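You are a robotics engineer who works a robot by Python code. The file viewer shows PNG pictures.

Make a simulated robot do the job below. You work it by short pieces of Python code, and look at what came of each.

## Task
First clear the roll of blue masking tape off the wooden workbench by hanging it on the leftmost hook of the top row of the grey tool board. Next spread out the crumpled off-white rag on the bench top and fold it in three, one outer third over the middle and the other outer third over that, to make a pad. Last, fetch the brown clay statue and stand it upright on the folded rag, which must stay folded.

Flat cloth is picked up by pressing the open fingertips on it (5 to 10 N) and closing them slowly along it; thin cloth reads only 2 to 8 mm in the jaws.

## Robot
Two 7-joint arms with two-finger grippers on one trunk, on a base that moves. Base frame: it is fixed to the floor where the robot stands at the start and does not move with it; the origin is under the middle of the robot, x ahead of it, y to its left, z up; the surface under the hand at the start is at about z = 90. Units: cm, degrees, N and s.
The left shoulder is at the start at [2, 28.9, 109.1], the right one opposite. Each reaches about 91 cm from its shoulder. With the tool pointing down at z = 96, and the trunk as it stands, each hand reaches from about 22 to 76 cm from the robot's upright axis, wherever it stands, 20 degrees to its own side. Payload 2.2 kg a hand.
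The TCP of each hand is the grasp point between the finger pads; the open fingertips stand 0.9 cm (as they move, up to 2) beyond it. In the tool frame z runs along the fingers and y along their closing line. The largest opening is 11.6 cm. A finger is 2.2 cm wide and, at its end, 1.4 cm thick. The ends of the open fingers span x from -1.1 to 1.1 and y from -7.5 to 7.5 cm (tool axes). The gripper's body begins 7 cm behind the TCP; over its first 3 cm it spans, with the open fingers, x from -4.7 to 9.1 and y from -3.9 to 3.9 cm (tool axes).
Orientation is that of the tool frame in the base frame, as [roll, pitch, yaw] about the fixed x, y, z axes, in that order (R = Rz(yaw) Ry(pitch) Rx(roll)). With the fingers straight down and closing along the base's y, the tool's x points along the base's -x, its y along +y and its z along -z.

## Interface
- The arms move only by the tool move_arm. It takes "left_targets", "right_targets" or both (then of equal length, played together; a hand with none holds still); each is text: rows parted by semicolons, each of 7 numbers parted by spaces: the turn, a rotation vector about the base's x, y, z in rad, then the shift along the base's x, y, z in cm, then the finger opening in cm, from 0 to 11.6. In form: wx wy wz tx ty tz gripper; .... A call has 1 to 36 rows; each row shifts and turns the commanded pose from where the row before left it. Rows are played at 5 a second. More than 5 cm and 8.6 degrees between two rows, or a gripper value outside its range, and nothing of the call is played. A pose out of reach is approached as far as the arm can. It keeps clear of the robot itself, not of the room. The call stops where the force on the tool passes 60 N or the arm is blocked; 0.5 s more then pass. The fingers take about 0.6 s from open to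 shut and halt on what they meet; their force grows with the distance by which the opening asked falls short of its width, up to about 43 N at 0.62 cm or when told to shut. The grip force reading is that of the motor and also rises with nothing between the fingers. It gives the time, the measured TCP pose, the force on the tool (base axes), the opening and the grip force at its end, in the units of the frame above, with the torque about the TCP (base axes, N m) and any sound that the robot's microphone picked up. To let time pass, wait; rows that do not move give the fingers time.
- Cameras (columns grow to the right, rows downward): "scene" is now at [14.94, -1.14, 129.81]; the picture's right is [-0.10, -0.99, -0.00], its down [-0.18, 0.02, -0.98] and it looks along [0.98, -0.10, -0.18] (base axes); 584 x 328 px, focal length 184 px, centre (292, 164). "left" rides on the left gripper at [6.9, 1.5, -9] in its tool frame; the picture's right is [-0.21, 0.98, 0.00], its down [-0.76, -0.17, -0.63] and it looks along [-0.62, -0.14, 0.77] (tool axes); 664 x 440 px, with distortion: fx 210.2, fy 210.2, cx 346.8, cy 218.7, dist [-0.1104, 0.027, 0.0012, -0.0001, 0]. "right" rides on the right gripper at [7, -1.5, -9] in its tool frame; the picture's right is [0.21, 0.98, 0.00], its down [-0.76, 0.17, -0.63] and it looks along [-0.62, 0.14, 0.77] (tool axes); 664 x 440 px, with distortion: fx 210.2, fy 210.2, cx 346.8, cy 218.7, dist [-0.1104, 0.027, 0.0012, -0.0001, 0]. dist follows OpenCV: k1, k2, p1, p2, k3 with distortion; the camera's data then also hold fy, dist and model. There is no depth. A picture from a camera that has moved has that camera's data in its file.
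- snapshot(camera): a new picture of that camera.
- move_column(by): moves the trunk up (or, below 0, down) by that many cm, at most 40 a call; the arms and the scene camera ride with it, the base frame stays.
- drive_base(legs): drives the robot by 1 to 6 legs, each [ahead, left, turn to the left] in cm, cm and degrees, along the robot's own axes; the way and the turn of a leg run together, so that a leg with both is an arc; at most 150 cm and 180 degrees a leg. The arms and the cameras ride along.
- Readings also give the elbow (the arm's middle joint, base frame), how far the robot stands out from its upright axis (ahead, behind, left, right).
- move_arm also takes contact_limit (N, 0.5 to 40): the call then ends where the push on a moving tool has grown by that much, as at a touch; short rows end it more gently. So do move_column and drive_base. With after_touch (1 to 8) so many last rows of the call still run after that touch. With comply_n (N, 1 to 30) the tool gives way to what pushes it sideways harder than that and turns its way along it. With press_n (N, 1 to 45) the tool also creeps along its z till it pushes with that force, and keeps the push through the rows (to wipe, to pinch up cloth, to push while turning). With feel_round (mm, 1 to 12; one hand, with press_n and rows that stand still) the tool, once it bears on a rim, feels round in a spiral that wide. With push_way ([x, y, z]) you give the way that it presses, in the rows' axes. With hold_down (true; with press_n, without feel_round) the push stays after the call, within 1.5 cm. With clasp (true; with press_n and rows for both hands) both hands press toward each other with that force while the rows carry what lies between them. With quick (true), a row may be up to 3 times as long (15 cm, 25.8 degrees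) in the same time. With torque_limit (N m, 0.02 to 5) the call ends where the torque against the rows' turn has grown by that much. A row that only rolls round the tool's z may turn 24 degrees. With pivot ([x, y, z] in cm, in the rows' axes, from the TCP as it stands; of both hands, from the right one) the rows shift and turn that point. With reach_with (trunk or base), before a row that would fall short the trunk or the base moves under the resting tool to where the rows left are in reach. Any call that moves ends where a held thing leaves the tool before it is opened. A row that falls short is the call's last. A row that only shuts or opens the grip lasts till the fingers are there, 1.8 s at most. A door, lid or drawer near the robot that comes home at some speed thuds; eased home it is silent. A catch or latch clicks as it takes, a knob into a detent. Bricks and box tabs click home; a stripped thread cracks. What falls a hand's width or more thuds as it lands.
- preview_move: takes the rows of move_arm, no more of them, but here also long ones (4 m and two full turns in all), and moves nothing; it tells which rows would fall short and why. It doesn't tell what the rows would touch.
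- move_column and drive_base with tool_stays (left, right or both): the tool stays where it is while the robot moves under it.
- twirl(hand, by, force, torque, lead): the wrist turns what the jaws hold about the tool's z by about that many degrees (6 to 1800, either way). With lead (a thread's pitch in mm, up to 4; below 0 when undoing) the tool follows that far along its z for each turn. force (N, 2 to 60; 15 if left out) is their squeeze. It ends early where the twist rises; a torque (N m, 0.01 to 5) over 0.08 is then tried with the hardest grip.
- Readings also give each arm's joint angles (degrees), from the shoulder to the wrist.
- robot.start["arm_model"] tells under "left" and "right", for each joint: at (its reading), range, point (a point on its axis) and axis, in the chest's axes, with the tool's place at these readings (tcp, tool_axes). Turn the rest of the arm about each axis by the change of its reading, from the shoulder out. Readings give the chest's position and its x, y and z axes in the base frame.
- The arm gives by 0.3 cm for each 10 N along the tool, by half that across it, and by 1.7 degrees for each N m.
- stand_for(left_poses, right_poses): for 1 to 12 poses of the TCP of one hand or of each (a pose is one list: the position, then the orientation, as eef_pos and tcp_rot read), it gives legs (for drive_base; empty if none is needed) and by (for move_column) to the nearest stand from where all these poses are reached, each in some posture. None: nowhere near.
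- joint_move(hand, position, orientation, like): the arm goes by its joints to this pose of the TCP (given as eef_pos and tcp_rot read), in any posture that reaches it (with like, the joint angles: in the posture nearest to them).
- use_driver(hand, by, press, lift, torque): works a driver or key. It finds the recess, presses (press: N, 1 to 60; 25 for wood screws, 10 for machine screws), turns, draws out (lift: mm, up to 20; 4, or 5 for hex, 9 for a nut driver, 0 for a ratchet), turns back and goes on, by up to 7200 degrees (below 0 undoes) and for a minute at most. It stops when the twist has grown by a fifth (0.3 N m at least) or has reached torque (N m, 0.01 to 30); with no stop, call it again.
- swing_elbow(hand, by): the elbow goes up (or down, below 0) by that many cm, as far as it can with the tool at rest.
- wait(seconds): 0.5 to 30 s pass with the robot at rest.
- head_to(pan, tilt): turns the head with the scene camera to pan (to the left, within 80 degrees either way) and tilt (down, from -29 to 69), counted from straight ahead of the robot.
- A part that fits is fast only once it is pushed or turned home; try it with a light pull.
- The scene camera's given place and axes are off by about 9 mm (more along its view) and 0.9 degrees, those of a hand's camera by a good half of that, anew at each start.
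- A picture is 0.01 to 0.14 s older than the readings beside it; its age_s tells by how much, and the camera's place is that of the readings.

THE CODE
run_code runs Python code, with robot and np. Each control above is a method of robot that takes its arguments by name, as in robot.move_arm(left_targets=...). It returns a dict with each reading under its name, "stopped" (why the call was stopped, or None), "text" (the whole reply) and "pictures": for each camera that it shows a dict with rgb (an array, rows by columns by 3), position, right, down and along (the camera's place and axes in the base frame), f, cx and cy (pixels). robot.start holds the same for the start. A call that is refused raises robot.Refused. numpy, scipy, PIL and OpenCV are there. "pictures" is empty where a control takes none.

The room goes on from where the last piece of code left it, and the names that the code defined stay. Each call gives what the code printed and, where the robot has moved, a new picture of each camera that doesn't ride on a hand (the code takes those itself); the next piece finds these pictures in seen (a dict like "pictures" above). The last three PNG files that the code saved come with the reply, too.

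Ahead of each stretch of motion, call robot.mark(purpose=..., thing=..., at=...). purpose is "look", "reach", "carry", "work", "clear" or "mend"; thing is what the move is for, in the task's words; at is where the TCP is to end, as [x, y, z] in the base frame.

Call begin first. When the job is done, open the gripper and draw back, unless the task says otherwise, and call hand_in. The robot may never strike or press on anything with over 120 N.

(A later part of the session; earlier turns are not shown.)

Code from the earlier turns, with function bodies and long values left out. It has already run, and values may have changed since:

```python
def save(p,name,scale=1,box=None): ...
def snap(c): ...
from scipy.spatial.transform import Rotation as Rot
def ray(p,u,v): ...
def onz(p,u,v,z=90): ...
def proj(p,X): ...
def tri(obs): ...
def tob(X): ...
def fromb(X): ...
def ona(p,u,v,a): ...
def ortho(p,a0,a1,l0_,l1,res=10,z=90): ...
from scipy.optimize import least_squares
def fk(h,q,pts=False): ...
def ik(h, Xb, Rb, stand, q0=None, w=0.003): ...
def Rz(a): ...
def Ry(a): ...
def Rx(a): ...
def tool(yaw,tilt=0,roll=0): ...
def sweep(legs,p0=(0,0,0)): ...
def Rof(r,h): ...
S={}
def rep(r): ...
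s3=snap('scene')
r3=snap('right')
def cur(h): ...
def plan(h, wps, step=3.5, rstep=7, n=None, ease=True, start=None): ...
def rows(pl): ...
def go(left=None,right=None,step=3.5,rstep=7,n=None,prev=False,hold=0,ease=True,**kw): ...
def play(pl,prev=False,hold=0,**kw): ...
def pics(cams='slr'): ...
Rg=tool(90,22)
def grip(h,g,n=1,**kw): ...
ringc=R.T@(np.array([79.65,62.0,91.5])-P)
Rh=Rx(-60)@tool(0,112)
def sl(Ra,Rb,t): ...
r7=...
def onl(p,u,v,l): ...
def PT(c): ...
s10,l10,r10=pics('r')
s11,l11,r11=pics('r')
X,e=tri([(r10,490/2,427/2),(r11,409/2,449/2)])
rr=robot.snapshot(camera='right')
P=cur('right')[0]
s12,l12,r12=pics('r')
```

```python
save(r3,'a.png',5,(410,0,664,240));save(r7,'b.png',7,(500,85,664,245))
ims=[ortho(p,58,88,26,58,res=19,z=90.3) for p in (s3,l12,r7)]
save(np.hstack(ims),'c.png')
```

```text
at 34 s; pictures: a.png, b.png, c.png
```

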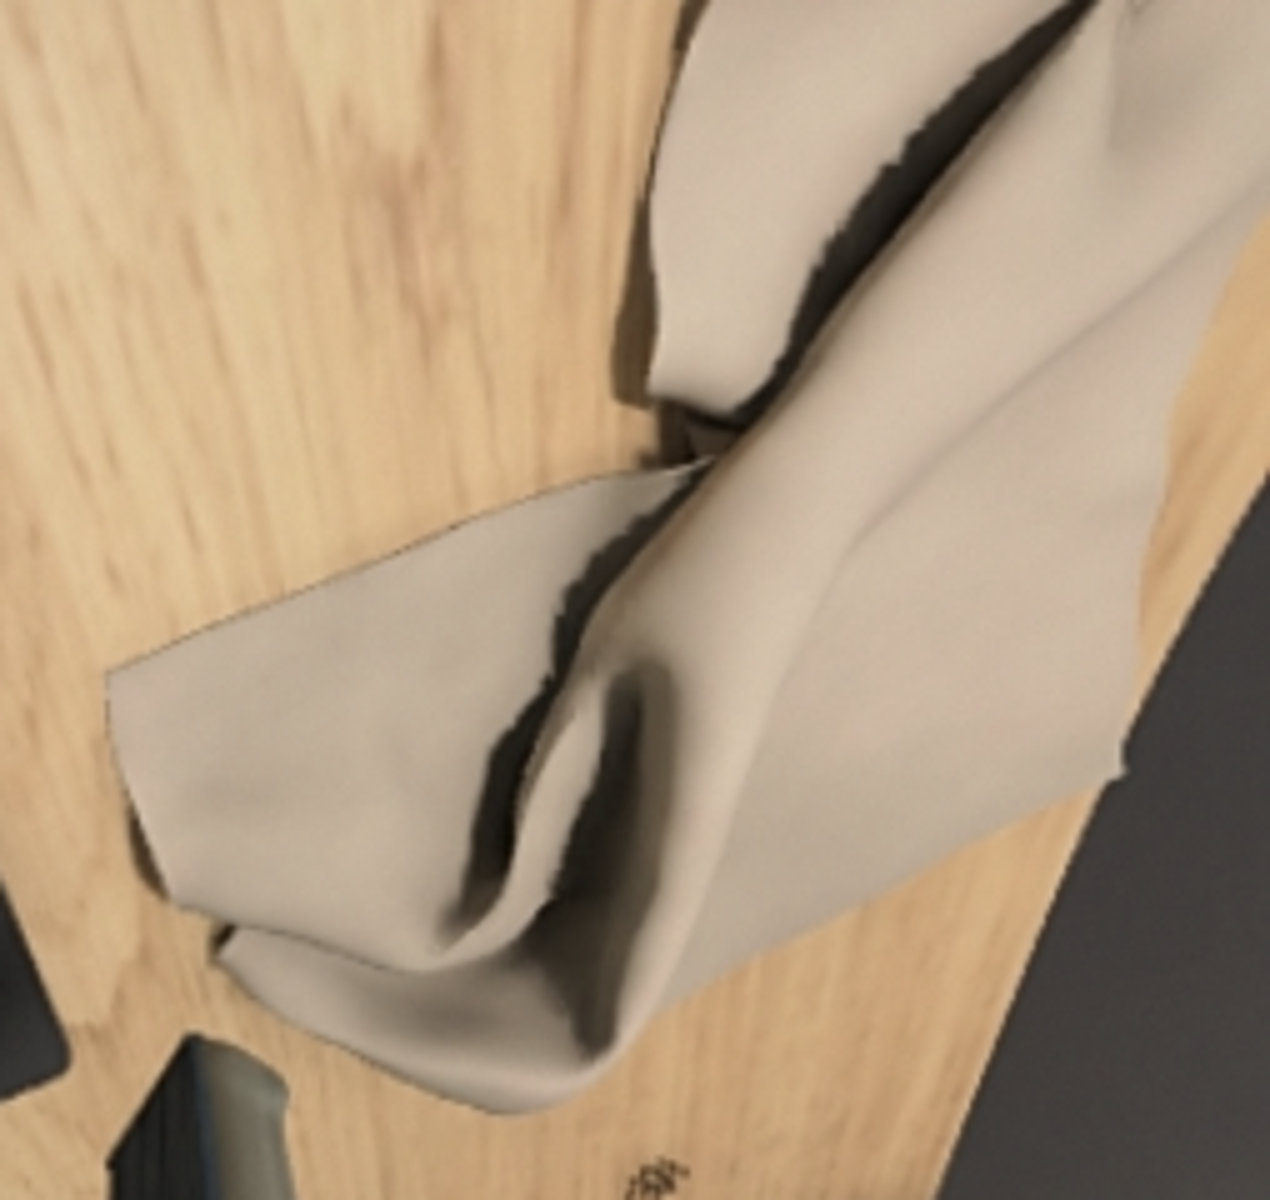

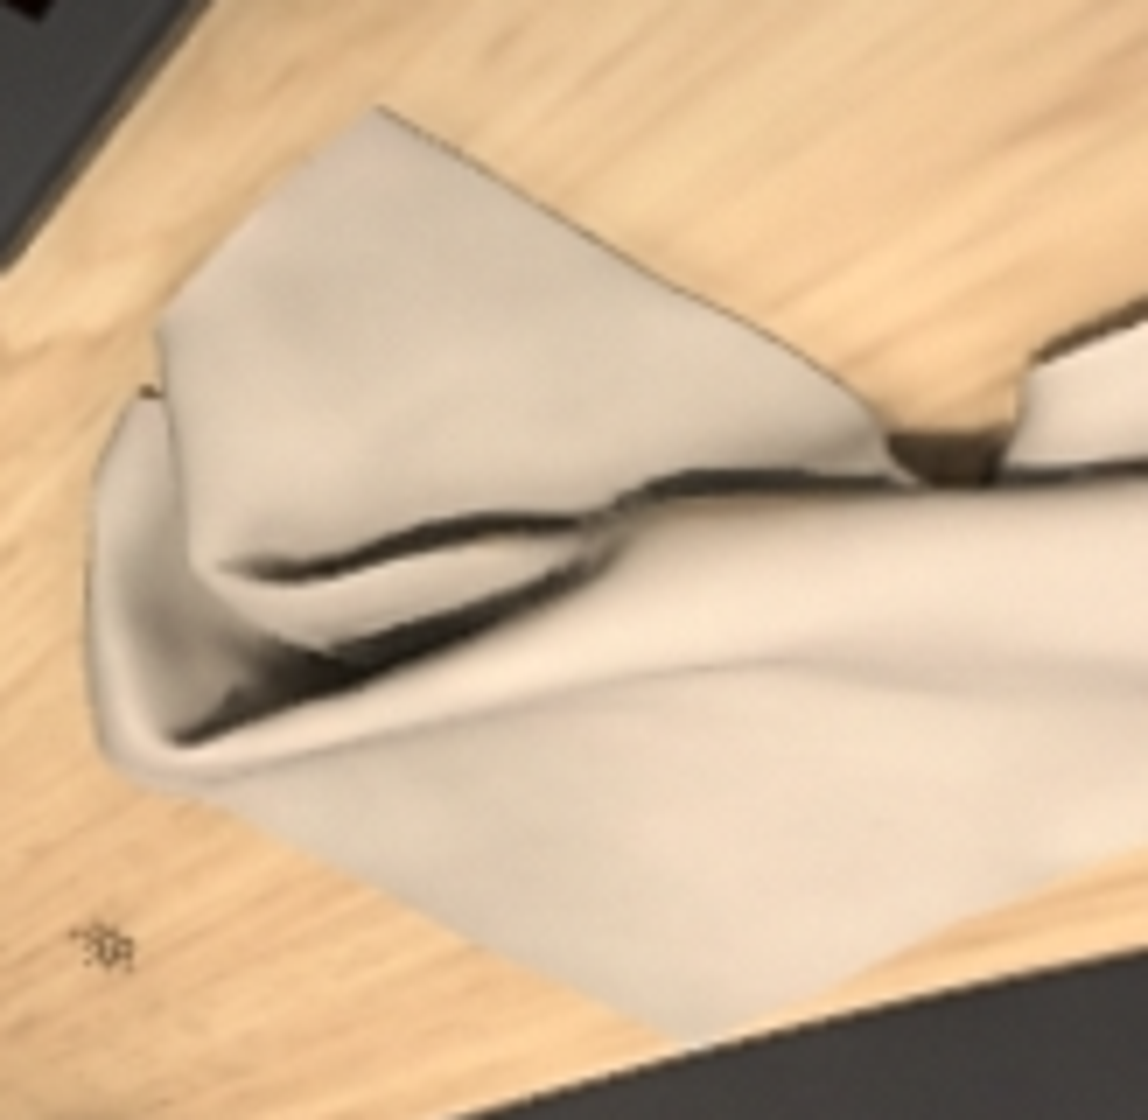

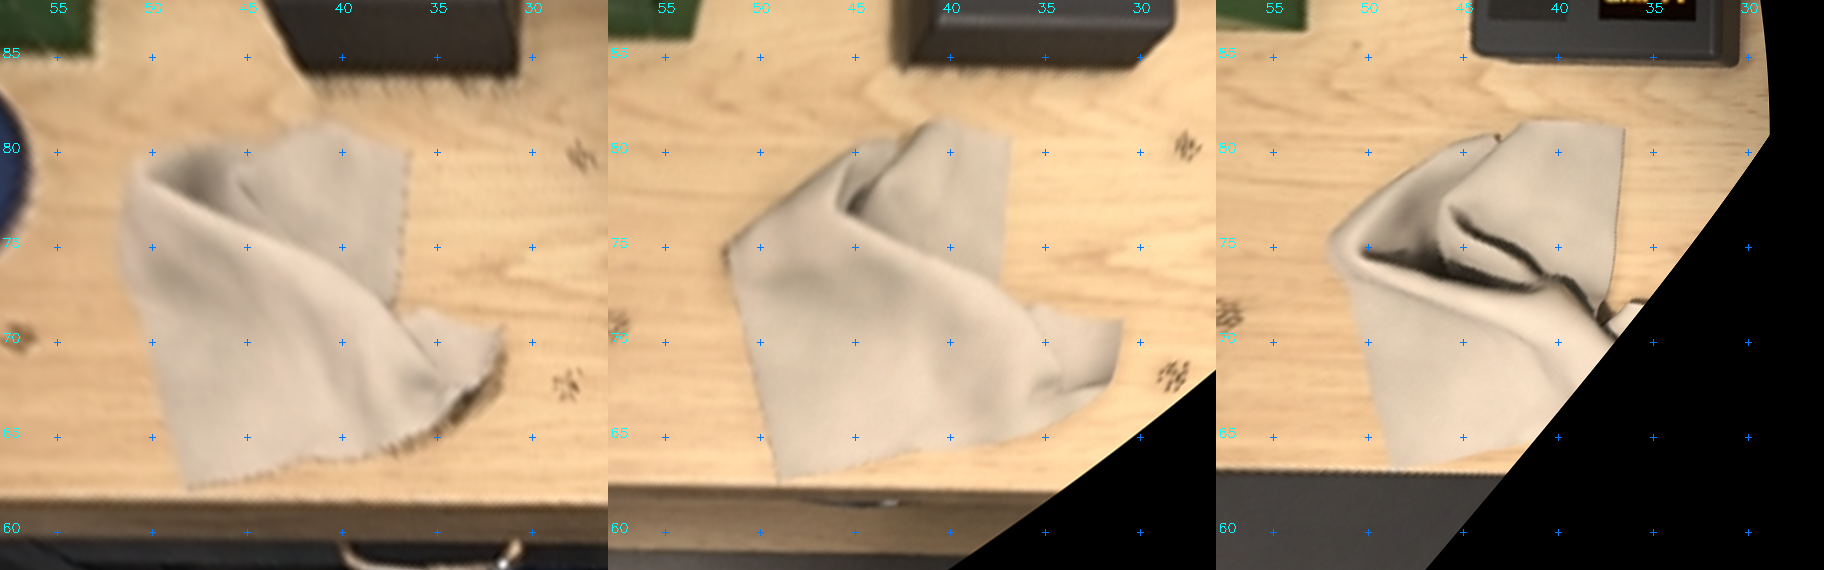

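```python
robot.mark(purpose='reach',thing='crumpled off-white rag',at=list(fromb([69.6,32.6,99])))
r=robot.move_column(by=-14);rep(r)
r=robot.head_to(pan=-10,tilt=48);S.update(r)
wr=[([88,27,131],sl(Rg,Rh,.5),3.5),([75,31,114],tool(105,8),3.5),([69.6,32.6,100],tool(168,0),3.5)]
wl=[([60,55,106],tool(-20,0),3.5),([64.4,46.8,100],tool(-77,0),3.5)]
print(len(plan('right',wr,4.5,8)))
r=go(left=wl,right=wr,step=4.5,rstep=8,prev=True)
s13,l13,r13=pics('s')
st=(31.5,10.7,46.9,120)
print(ik('right',[69.6,32.6,92],tool(168,0),st,q0=[130,0,0,100,0,-30,-100]),ik('left',[64.4,46.8,92],tool(-77,0),st,q0=[130,0,0,80,0,-50,-100]))
```

```text
t 36.7 stopped: None
left b [ 58.88  65.77 111.03] z [-0. -0. -1.] y [-0.73  0.68  0.  ] F [ 0.31  0.08 -0.3 ] w 11.41 gf 0.0 q [138.2, -6.5, 10.0, 75.8, -2.1, -61.9, 12.7] el [ 32.69  47.94 145.21]
right b [109.82  23.44 148.52] z [0.93 0.33 0.19] y [-0.    0.5  -0.86] F [ 0.06 -0.08  0.  ] w 3.84 gf 0.1 q [150.0, 52.6, 48.9, 99.3, -155.9, -62.8, 27.3] el [ 83.16 -16.08 139.75]
robot [31.52 10.65] 46.9 chest [ 31.54  10.84 120.01] [-34.5, 14.5]
24
every row is in reach
(array([135.82, -15.27,  15.66, 113.62,  -0.65, -20.39, -98.75]), 0.0, array([ 64.37,  18.91, 143.16]), array([ 69.59,  32.59, 112.76])) (array([126.84, -23.  ,  21.17,  87.01,  -6.54, -37.01, -88.03]), 0.0, array([ 42.17,  42.1 , 137.72]), array([ 64.39,  46.8 , 112.76]))
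at 38 s; pictures: scene, s.png
```

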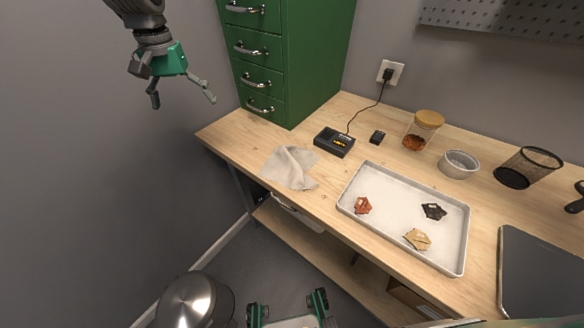

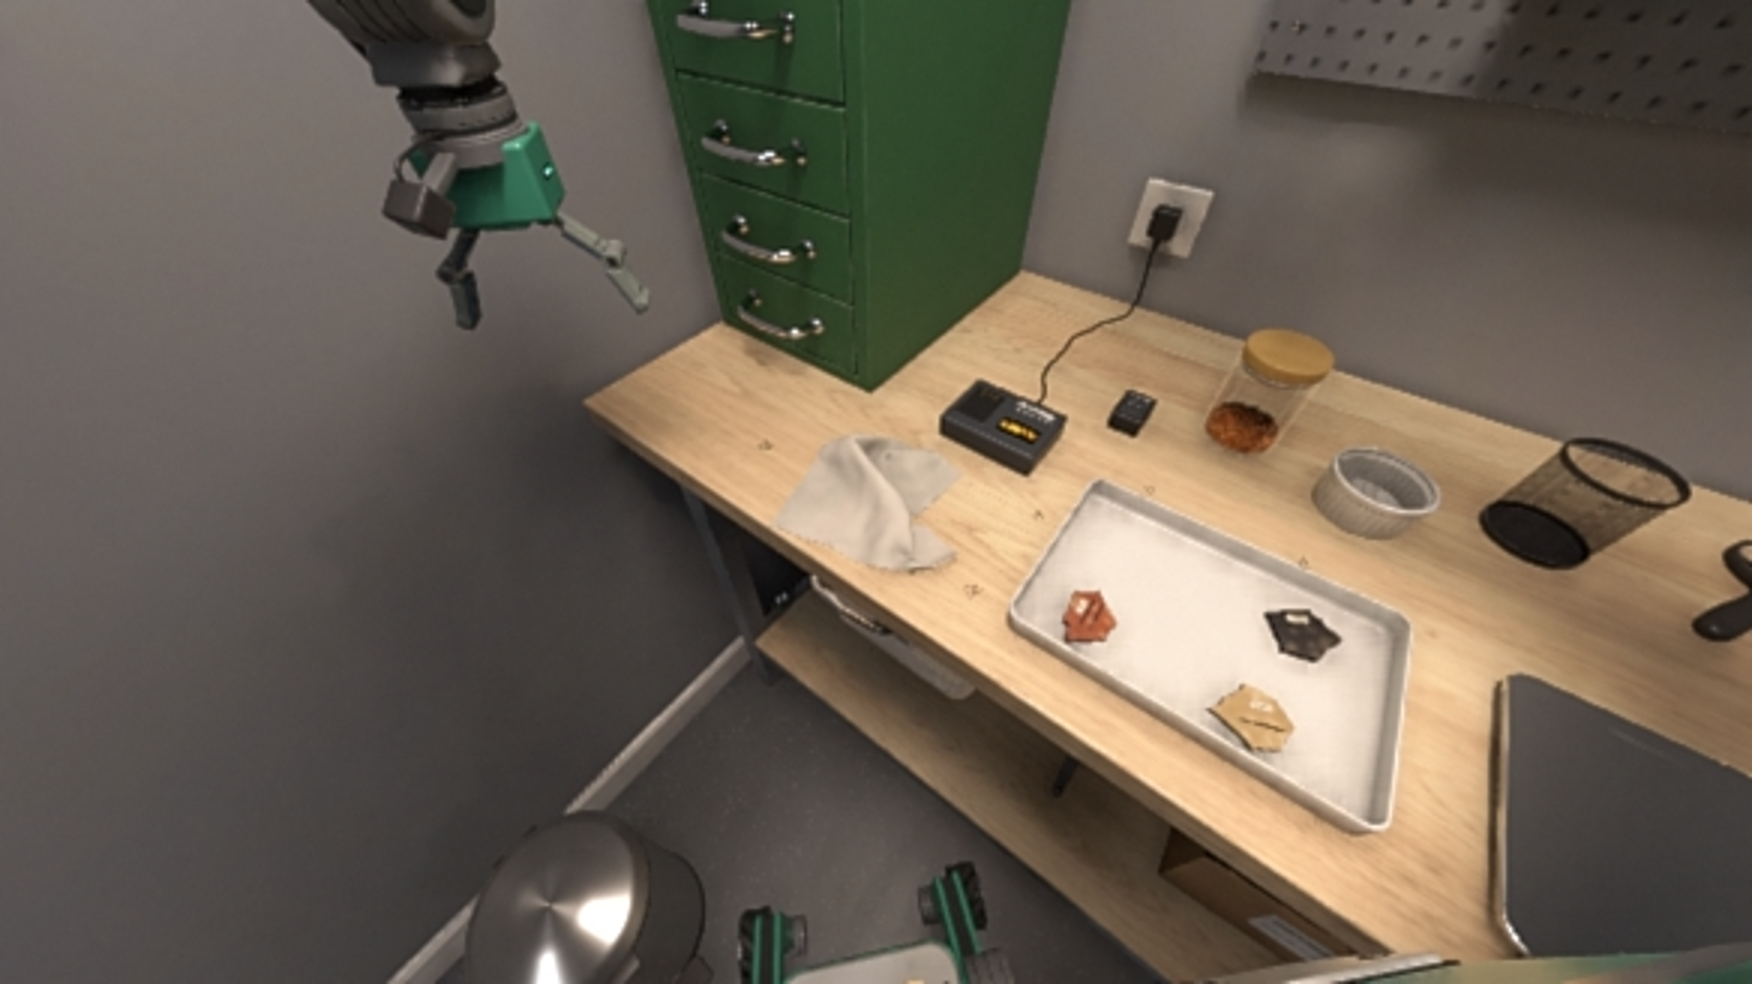

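```python
def TL(yaw,lean=0): return Ry(-lean)@tool(yaw,0)   # lean>0: fingers point toward +A
tests=[([82.5,49,113],[82.5,30,113],25),([62.5,49,92],[62.5,30,92],0),([79.5,46.5,92],[79.5,32,92],0),([73,46.5,94],[73,32,94],-35),([58,46.5,93],[58,32,93],30),([66,46.5,94],[66,32,94],40)]
for st in [(31.5,10.7,46.9,120),(32.5,13,30,120),(33,15,20,120),(34,15,10,120)]:
    print(st)
    for pl_,pr_,ln in tests:
        a=ik('left',pl_,TL(-90,ln),st,q0=[130,0,0,80,0,-50,-100]);b=ik('right',pr_,TL(90,ln),st,q0=[130,0,0,100,0,-30,-30])
        print('  ',a[1],a[0].round(),b[1],b[0].round())
```

```text
(31.5, 10.7, 46.9, 120)
   0.0 [ 129.  -23.   24.   54.    2.  -48. -107.] 0.0 [162. -20.   4. 113.  -6. -34. -26.]
   0.0 [ 128.  -21.   19.   90.   -5.  -35. -105.] 0.0 [141. -22.  22. 123.   7. -14. -19.]
   0.08 [ 89. -23.  64.  27. -67. -78. -89.] 0.0 [131.  -7.   7. 105.  -2. -26. -31.]
   4.58 [  82.  -23.   89.   25.  -95. -115.  -89.] 0.0 [123.  12.  19.  97.   7. -51. -43.]
   0.0 [ 133.   -9.   23.  122.   -9.   15. -109.] 0.01 [133. -23.  46. 119. -76. -52.  75.]
   0.0 [ 128.  -10.   26.  112.   -9.   19. -108.] 0.01 [134. -23.  38. 119. -82. -53.  75.]
(32.5, 13, 30, 120)
   0.0 [ 143.  -10.   18.   85.    2.  -33. -102.] 0.0 [159. -23.  17. 101. -11. -37. -25.]
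   0.0 [ 134.  -12.   12.  112.   -2.  -22. -101.] 0.0 [138. -23.  35. 113. -22. -22.   0.]
   0.0 [119. -20.  11.  71.   0. -46. -97.] 0.0 [128. -18.  16.  92.  -3. -34. -33.]
   0.0 [107. -23.   6.  50.  -3. -91. -96.] 0.0 [117.  -5.  26.  82.   7. -61. -44.]
   0.0 [ 136.   -3.   14.  140.   -4.   31. -105.] 0.01 [122. -23.  58. 113. -88. -67.  68.]
   0.0 [ 133.   -4.   17.  130.   -5.   35. -104.] 0.01 [126. -23.  50. 112. -92. -66.  67.]
(33, 15, 20, 120)
   0.0 [150.  -5.  13.  99.   2. -27. -99.] 0.0 [156. -23.  26.  95. -18. -40. -23.]
   0.0 [137.  -7.   8. 124.  -0. -14. -99.] 0.01 [135. -23.  41. 109. -35. -27.   6.]
   0.0 [125. -14.   8.  87.   2. -37. -95.] 0.0 [126. -23.  21.  85.  -8. -38. -33.]
   0.0 [116. -16.   5.  71.  -0. -79. -94.] 0.0 [115. -13.  28.  74.   6. -67. -45.]
   2.86 [136.  -5.   9. 144.  -6.  35. -95.] 0.01 [114. -23.  64. 112. -96. -76.  64.]
   0.0 [ 134.   -2.   12.  141.   -2.   45. -101.] 0.01 [ 120.  -23.   56.  110.   81.   73. -118.]
(34, 15, 10, 120)
   0.0 [158.   1.   4. 112.   2. -22. -99.] 0.0 [151. -23.  38.  87. -30. -45. -18.]
   0.0 [ 140.   -0.    0.  135.    0.   -5. -100.] 0.01 [127. -23.  51. 103. -50. -38.  13.]
   0.0 [130.  -6.   3. 102.   3. -28. -96.] 0.0 [118. -23.  36.  74. -30. -48. -22.]
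   0.0 [122.  -8.   2.  88.   1. -69. -94.] 0.0 [110. -23.  32.  61.   3. -74. -44.]
   7.92 [133.  -7.  -3. 144. -19.  36. -78.] 0.01 [  95.  -23.   73.  108. -110.  -94.   53.]
   3.5 [133.  -1.   2. 144.  -6.  49. -93.] 0.01 [ 107.  -23.   65.  105.   70.   86. -128.]
at 38 s; pictures: none, as the robot has not moved
```

```python
tests=[([82.5,49,113],[82.5,30,113],25),([62.5,49,92],[62.5,30,92],10),([79.5,46.5,92],[79.5,32,92],0),([73,46.5,94],[73,32,94],-30),([58,46.5,93],[58,32,93],0),([66,46.5,94],[66,32,94],30)]
def pedal(st):
    d=[]
    for P in ([24.6,43.5],[15.9,43.2],[28,52]):
        q=Rz(-st[2])[:2,:2]@(np.array(P)-st[:2]);d.append(np.linalg.norm(np.maximum(np.abs(q)-[28,23],0)))
    return round(min(d),1)
for st in [(31.5,13,38,120),(29,14,33,120),(26,14.5,30,120),(27,15,25,120),(24,14.5,25,120),(29,14,33,115),(26,14.5,28,115)]:
    print(st,pedal(np.array(st)))
    for pl_,pr_,ln in tests:
        a=ik('left',pl_,TL(-90,ln),st,q0=[130,0,0,80,0,-50,-100]);b=ik('right',pr_,TL(90,ln),st,q0=[130,0,0,100,0,-30,-30])
        print('  ',a[1],a[0].round(),b[1],b[0].round())
```

```text
(31.5, 13, 38, 120) 5.3
   0.0 [ 137.  -17.   22.   71.    3.  -40. -103.] 0.0 [161. -22.  10. 108.  -7. -34. -28.]
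   0.0 [ 133.  -14.   18.  109.   -3.  -13. -103.] 0.01 [141. -23.  33. 121. -50. -19.  35.]
   0.0 [110. -23.  20.  54. -14. -56. -92.] 0.0 [130. -12.  12.  99.  -3. -29. -33.]
   0.02 [ 97. -23.  31.  31. -30. -99. -90.] 0.0 [123.   3.  22.  94.   5. -51. -42.]
   0.0 [ 137.  -17.   19.  113.   -3.  -22. -100.] 0.01 [142. -23.  35. 118. -18. -20.   6.]
   0.0 [ 134.  -12.   22.  117.   -3.   12. -103.] 0.01 [138. -23.  39. 118. -78. -42.  63.]
(29, 14, 33, 120) 4.1
   0.0 [ 137.  -15.   19.   71.    3.  -39. -101.] 0.0 [157. -21.  10. 102.  -8. -36. -31.]
   0.0 [ 133.  -13.   16.  109.   -2.  -13. -101.] 0.01 [140. -23.  32. 118. -47. -20.  26.]
   0.0 [111. -23.  14.  54.  -6. -56. -93.] 0.0 [127. -13.  12.  92.  -4. -34. -36.]
   0.01 [ 98. -23.  19.  30. -17. -98. -91.] 0.0 [120.  -1.  22.  85.   4. -57. -44.]
   0.0 [137. -16.  17. 113.  -1. -22. -99.] 0.0 [140. -23.  35. 115. -17. -22.  -0.]
   0.0 [ 135.  -12.   20.  117.   -1.   12. -101.] 0.01 [137. -23.  38. 115. -80. -41.  58.]
(26, 14.5, 30, 120) 2.8
   0.0 [ 134.  -16.   16.   66.    3.  -42. -100.] 0.0 [152. -21.   9.  95.  -9. -37. -34.]
   0.0 [ 132.  -13.   14.  107.   -1.  -15. -100.] 0.01 [138. -23.  29. 114. -41. -20.  15.]
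   0.0 [107. -23.   9.  46.  -3. -60. -94.] 0.0 [123. -13.  12.  84.  -5. -39. -39.]
   0.39 [  88.  -23.   23.   11.  -25. -108.  -93.] 0.0 [117.  -3.  21.  76.   4. -64. -47.]
   0.0 [136. -16.  16. 110.   0. -24. -98.] 0.0 [139. -23.  32. 111. -14. -24.  -9.]
   0.0 [ 134.  -12.   18.  114.   -0.   11. -100.] 0.01 [136. -23.  35. 112. -80. -38.  52.]
(27, 15, 25, 120) 3.8
   0.0 [139. -11.  15.  77.   3. -36. -99.] 0.0 [152. -23.  13.  92.  -9. -39. -34.]
   0.0 [ 134.  -10.   12.  114.   -0.  -10. -100.] 0.01 [137. -23.  34. 111. -47. -24.  18.]
   0.0 [114. -20.   8.  61.   1. -51. -95.] 0.0 [122. -17.  14.  80.  -5. -41. -39.]
   0.0 [105. -21.   4.  44.  -1. -90. -94.] 0.0 [115.  -8.  23.  72.   4. -66. -47.]
   0.0 [138. -13.  14. 117.   1. -20. -97.] 0.0 [137. -23.  37. 109. -24. -27.  -2.]
   0.0 [136.  -9.  16. 121.   1.  15. -99.] 0.01 [ 131.  -21.   42.  110.   95.   46. -129.]
(24, 14.5, 25, 120) 3.0
   0.0 [134. -13.  13.  68.   3. -41. -99.] 0.0 [148. -22.  11.  86.  -9. -41. -36.]
   0.0 [ 132.  -10.   12.  108.   -0.  -14. -100.] 0.01 [135. -23.  30. 108. -40. -24.   8.]
   0.0 [108. -20.   6.  49.   1. -58. -95.] 0.0 [119. -16.  13.  73.  -5. -45. -41.]
   0.07 [  90.  -21.   -0.   13.   -2. -106.  -94.] 0.0 [112.  -9.  21.  64.   5. -71. -48.]
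   0.0 [136. -14.  13. 111.   1. -24. -97.] 0.0 [136. -23.  33. 105. -18. -28. -10.]
   0.0 [134. -10.  15. 115.   1.  11. -99.] 0.01 [133. -23.  36. 107. -80. -40.  46.]
(29, 14, 33, 115) 4.1
   0.0 [ 140.  -15.   19.   67.    4.  -46. -101.] 0.0 [160. -19.  11.  99.  -8. -43. -32.]
   0.0 [ 140.  -11.   17.  111.   -2.  -19. -101.] 0.01 [149. -23.  33. 119. -25. -22.   5.]
   0.0 [116. -23.  14.  55.  -3. -59. -95.] 0.0 [133. -12.  14.  93.  -4. -39. -36.]
   0.01 [ 104.  -23.   18.   34.  -14. -100.  -92.] 0.0 [125.  -0.  23.  87.   5. -61. -43.]
   0.0 [144. -14.  19. 114.  -1. -28. -99.] 0.0 [150. -23.  35. 116.  -2. -27. -14.]
   0.0 [ 142.  -10.   21.  118.   -1.    6. -101.] 0.01 [147. -23.  39. 117. -67. -37.  47.]
(26, 14.5, 28, 115) 3.3
   0.0 [ 138.  -14.   16.   66.    4.  -47. -100.] 0.0 [155. -19.  12.  90.  -9. -45. -36.]
   0.0 [ 139.  -10.   15.  110.   -0.  -19. -100.] 0.0 [146. -23.  31. 113. -24. -25.  -2.]
   0.0 [115. -22.   9.  53.   1. -60. -95.] 0.0 [128. -14.  14.  83.  -4. -45. -39.]
   0.01 [ 102.  -23.    5.   29.   -2. -102.  -94.] 0.0 [121.  -5.  23.  75.   5. -69. -45.]
   0.0 [143. -13.  17. 113.   0. -29. -97.] 0.0 [147. -23.  34. 110.  -4. -30. -18.]
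   0.0 [ 141.   -9.   19.  117.    0.    6. -100.] 0.01 [144. -23.  38. 112. -68. -37.  40.]
at 38 s; pictures: none, as the robot has not moved
```

```python
def leg_to(A_,L_,H_,frm=None):
    if frm is None:
        x=S['robot x, y, heading'];p=tob([x[0],x[1],0]);h=x[2]+33.6
    else: p=np.array([frm[0],frm[1],0.]);h=frm[2]
    t=H_-h;d=Rz(-(h+t/2))@(np.array([A_,L_,0])-p)
    d=d/np.sinc(t/360)
    return [round(float(d[0]),2),round(float(d[1]),2),round(float(t),2)]
lg=leg_to(30.5,14,30);x=S['robot x, y, heading'];print(lg,sweep([lg],x))
r=robot.drive_base(legs=[lg]);rep(r)
wr=[([88,20,131],sl(Rg,Rh,.5),3.5),([75,30,114],tool(105,8),3.5),([69.6,32.6,99],tool(168,0),3.5)]
wl=[([67,53,106],tool(-25,0),3.5),([64.4,46.8,99],tool(-77,0),3.5)]
r=go(left=wl,right=wr,step=4.5,rstep=8,prev=True)
if 'every row' in r['text']:
    r=go(left=wl,right=wr,step=4.5,rstep=8)
    s14,l14,r14=pics('slr')
```

```text
[1.29, 3.27, -16.9] (np.float64(4.787613522309218), array([30.5, 14. ,  0. ]), 30.000000000000014)
t 39.9 stopped: None
left b [ 72.7   58.77 110.93] z [-0.  0. -1.] y [-0.5   0.86  0.  ] F [ 0.64 -0.06 -0.5 ] w 11.41 gf 0.0 q [138.1, -6.6, 10.0, 75.8, -2.1, -61.9, 12.8] el [ 42.49  49.31 144.83]
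right b [109.23   3.48 148.42] z [0.98 0.05 0.18] y [ 0.14  0.48 -0.87] F [ 0.66 -0.64  0.6 ] w 3.84 gf 0.1 q [150.0, 52.7, 48.9, 99.3, -155.9, -62.7, 27.3] el [ 71.96 -26.57 139.87]
robot [30.29 14.04] 30.3 chest [ 30.69  14.06 120.01] [-34.5, 14.5]
every row is in reach
t 45.9 stopped: None
left b [64.2  46.83 99.17] z [-0. -0. -1.] y [ 0.97  0.23 -0.01] F [ 0.06 -0.08  0.6 ] w 3.33 gf 0.0 q [135.5, 2.1, 31.4, 106.3, -36.6, -40.4, -55.4] el [ 40.79  53.33 144.33]
right b [69.58 32.53 99.07] z [-0.  0. -1.] y [-0.21 -0.98 -0.  ] F [ 0.3  -0.28  0.  ] w 3.5 gf 0.1 q [111.0, 14.2, 66.6, 104.6, -73.8, -68.0, -54.6] el [ 78.91   2.43 131.76]
robot [30.29 14.05] 30.3 chest [ 30.46  14.25 119.97] [-34.5, 14.5]
  > left joints allow a turn about the tool's z of: [140.0, -110.0]
  > right joints allow a turn about the tool's z of: [270.0, -120.0]
at 46 s; pictures: scene, s.png, l.png, r.png
```

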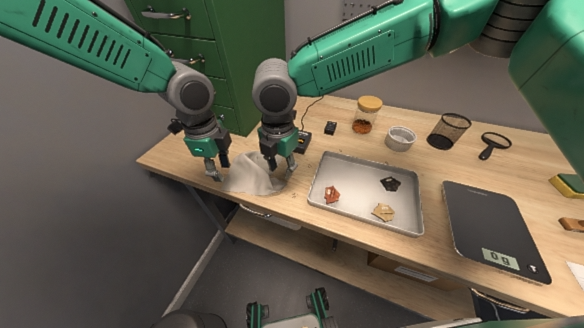

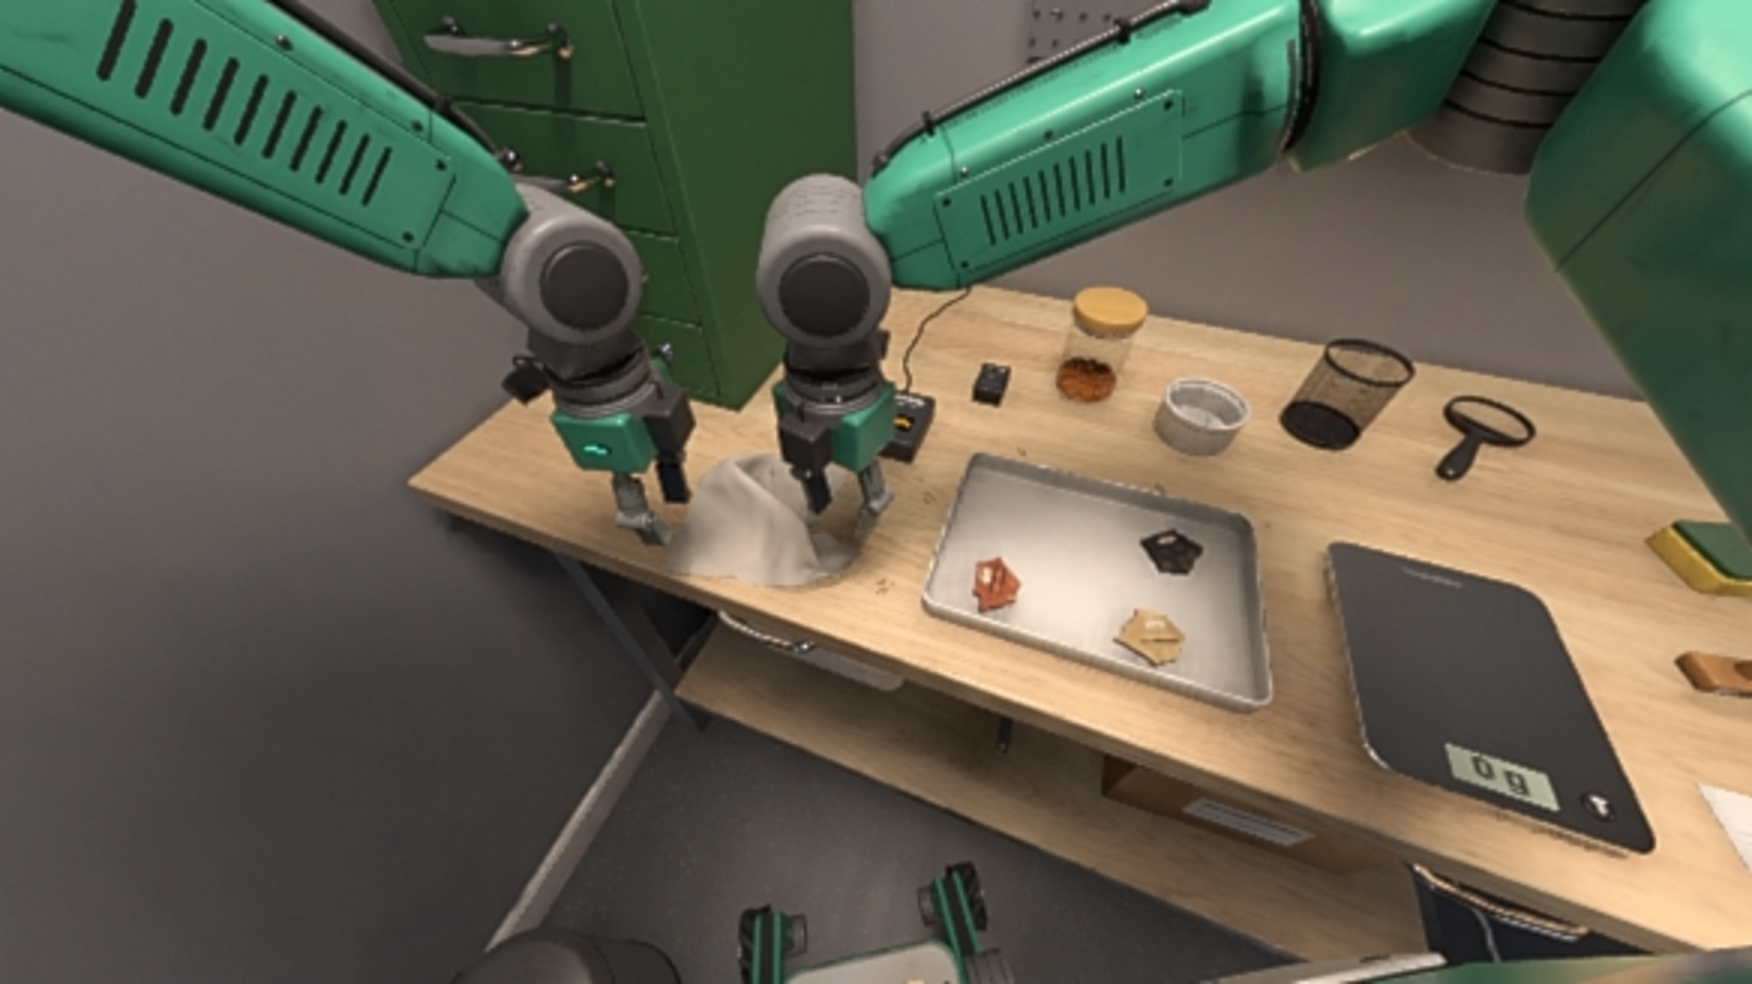

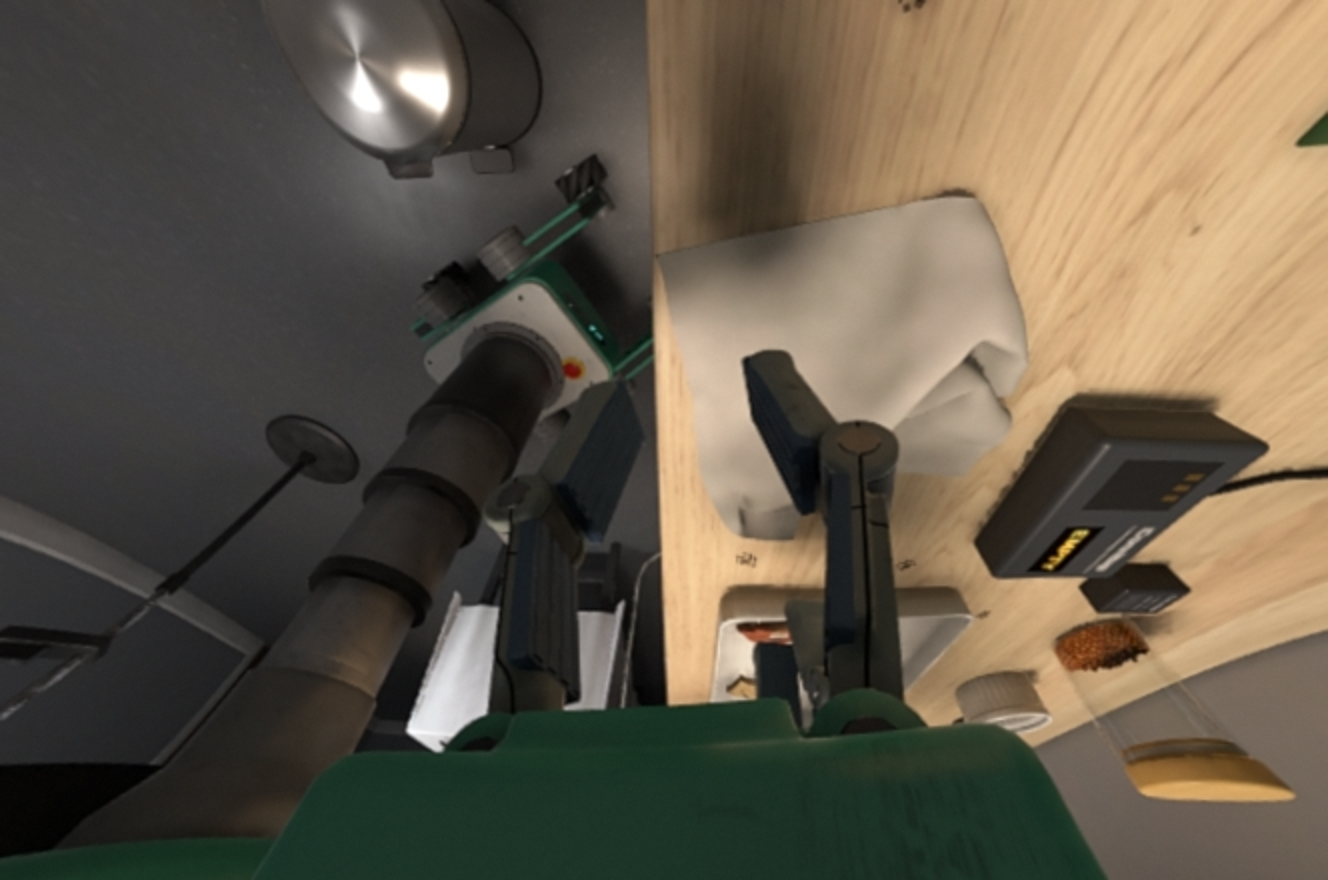

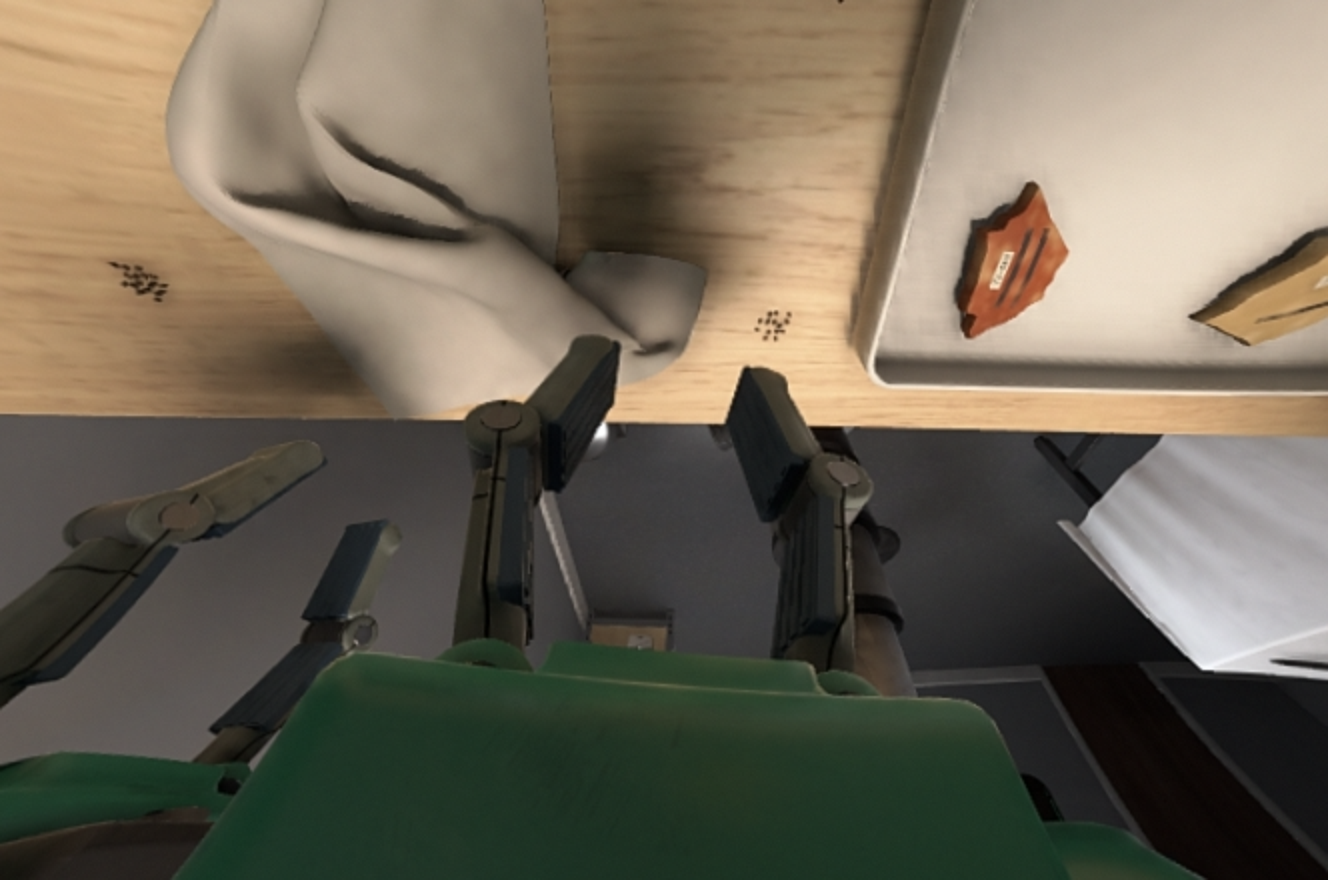

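```python
save(np.hstack([ortho(p,58,86,24,54,res=28,z=90.2) for p in (l14,r14)]),'a.png')
for nm,obs in dict(c2=[(l14,795/2,538/2),(r14,707/2,270/2)],c1=[(l14,657/2,255/2),(r14,398/2,417/2)],sp=[(l14,746/2,560/2),(r14,773/2,325/2)],sp0=[(l14,911/2,0/2),(r14,141/2,283/2)]).items():
    X,e=tri(obs);print(nm,tob(X),e,[tob(onz(*o))[:2] for o in obs])
# fingertip check
for h,p in (('left',l14),('right',r14)):
    P,R=cur(h);w=S[h+'_grip_width']/2
    print(h,[2*proj(p,fromb(P+R@[x,y,1.95])) for x in (1.1,-1.1) for y in (-w,w)])
```

```text
c2 [71.06 31.87 91.35] [0.22, 0.22] [array([71.44, 29.91]), array([70.84, 31.94])]
c1 [62.77 49.07 90.34] [0.27, 0.27] [array([62.51, 48.83]), array([62.79, 49.46])]
sp [68.31 28.75 90.77] [0.36, 0.36] [array([68.23, 27.22]), array([68.32, 28.78])]
sp0 [70.84 57.22 90.95] [0.31, 0.31] [array([70.9 , 57.24]), array([70.75, 58.9 ])]
left [array([633.99, 368.44]), array([744.61, 346.74]), array([653.96, 425.4 ]), array([754.46, 407.68])]
right [array([641.06, 339.12]), array([755.4 , 361.79]), array([631.52, 399.85]), array([735.6 , 418.45])]
at 46 s; pictures: a.png
```

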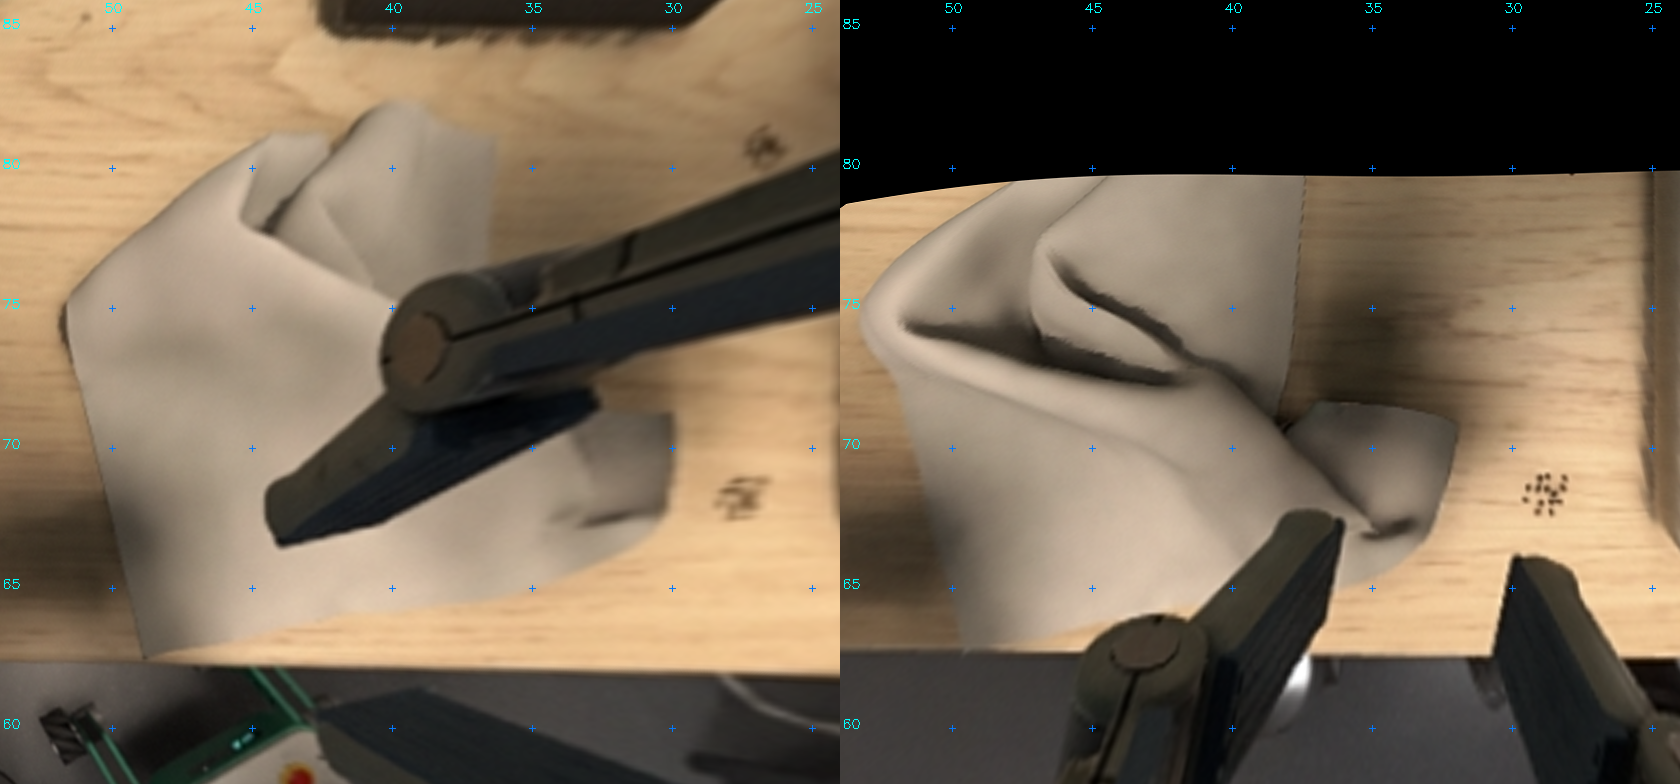

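```python
OBS={'A':[('s0',760,668),('l0',680,640),('r0',922,660),('s2',806,136),('s3',845,271),('l3',447,402),('r3',1082,472),('r4',811,229),('r5',877,277),('r7',1029,440),('s13',765,445),('r14',141,283)],
'B':[('s0',940,735),('l0',346,551),('r0',797,544),('s1',245,838),('s2',1004,210),('s3',1078,455),('s13',973,591),('s14',883,586),('l14',746,560),('r14',773,325)],
'C':[('s3',1171,381),('r3',789,33),('s13',1039,514),('l14',905,565),('l0',357,617),('s1',320,743)],
'c1':[('l3',291,157),('r3',1269,310),('l14',657,255),('l0',610,576),('s3',845,356)],
'c3':[('r3',863,269),('r7',1108,201),('s3',1081,327),('r0',744,633)],
'cab':[('s3',977,228),('l3',346,516),('r4',360,67),('r7',927,322),('l14',1297,146),('s13',872,392),('s14',738,410)],
'hook':[('r10',436,456),('r11',360,477),('r12',494,264)],
'bin':[('l0',850,64),('r0',1080,243),('s2',640,604),('s3',579,733),('l14',359,57)]}
def corr(p,c):
    M=np.array([p['right'],p['down'],p['along']]).T
    M2=M@Rot.from_rotvec(np.radians(c[3:])).as_matrix()
    q=dict(p);q['position']=p['position']+M@c[:3];q['right'],q['down'],q['along']=M2.T;return q
names=list(OBS);gl=globals()
sc=lambda n:3 if n[0]=='s' else 2
X0=[tri([(gl[n],u/sc(n),v/sc(n)) for n,u,v in OBS[k]])[0] for k in names]
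PL,RL=cur('left');PR,RR=cur('right')
def res(x):
    C={'s':x[:6],'l':x[6:12],'r':x[12:18]};o=[]
    for i,k in enumerate(names):
        for n,u,v in OBS[k]:
            o+=list((proj(corr(gl[n],C[n[0]]),x[20+3*i:23+3*i])-[u/sc(n),v/sc(n)])/0.7)
    f=[1.0+x[18],0,1.9+x[19]]
    o+=list((proj(corr(l14,C['l']),fromb(PL+RL@f))-[682.5/2,368.5/2])/1.0)
    o+=list((proj(corr(r14,C['r']),fromb(PR+RR@f))-[683/2,354.5/2])/1.0)
    return np.r_[o,x[:6]/.6,x[6:18]/.35,x[18:20]/.15]
sol=least_squares(res,np.r_[np.zeros(20),np.ravel(X0)],loss='soft_l1')
x=sol.x;CAL={'s':x[:6],'l':x[6:12],'r':x[12:18]};print(CAL,x[18:20],np.sqrt(np.mean(sol.fun**2)))
for i,k in enumerate(names): print(k,tob(x[20+3*i:23+3*i]))
def snap(c): return corr(robot.snapshot(camera=c)['pictures'][c],CAL[c[0]])
l14c=corr(l14,CAL['l']);r14c=corr(r14,CAL['r'])
X,e=tri([(l14c,795/2,538/2),(r14c,707/2,270/2)]);print('c2',tob(X),e)
save(np.hstack([ortho(p,58,86,24,54,res=28,z=90.2) for p in (l14c,r14c)]),'a.png')
```

```text
{'s': array([ 0.02, -0.41, -0.58, -0.02, -0.28,  0.37]), 'l': array([ 0.07, -0.06,  0.1 ,  0.21,  0.01, -0.35]), 'r': array([ 0.44,  0.08, -0.02, -0.47,  0.01,  0.49])} [-0.08 -0.12] 3.5852816221279364
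A [70.88 57.65 90.44]
B [68.21 28.35 90.39]
C [80.16 27.55 90.47]
c1 [62.57 48.98 90.46]
c3 [80.54 36.81 90.27]
cab [84.5  53.99 91.22]
hook [118.91  22.65 172.36]
bin [19.58 60.99 39.17]
c2 [71.   31.51 90.98] [0.09, 0.09]
at 46 s; pictures: a.png
```

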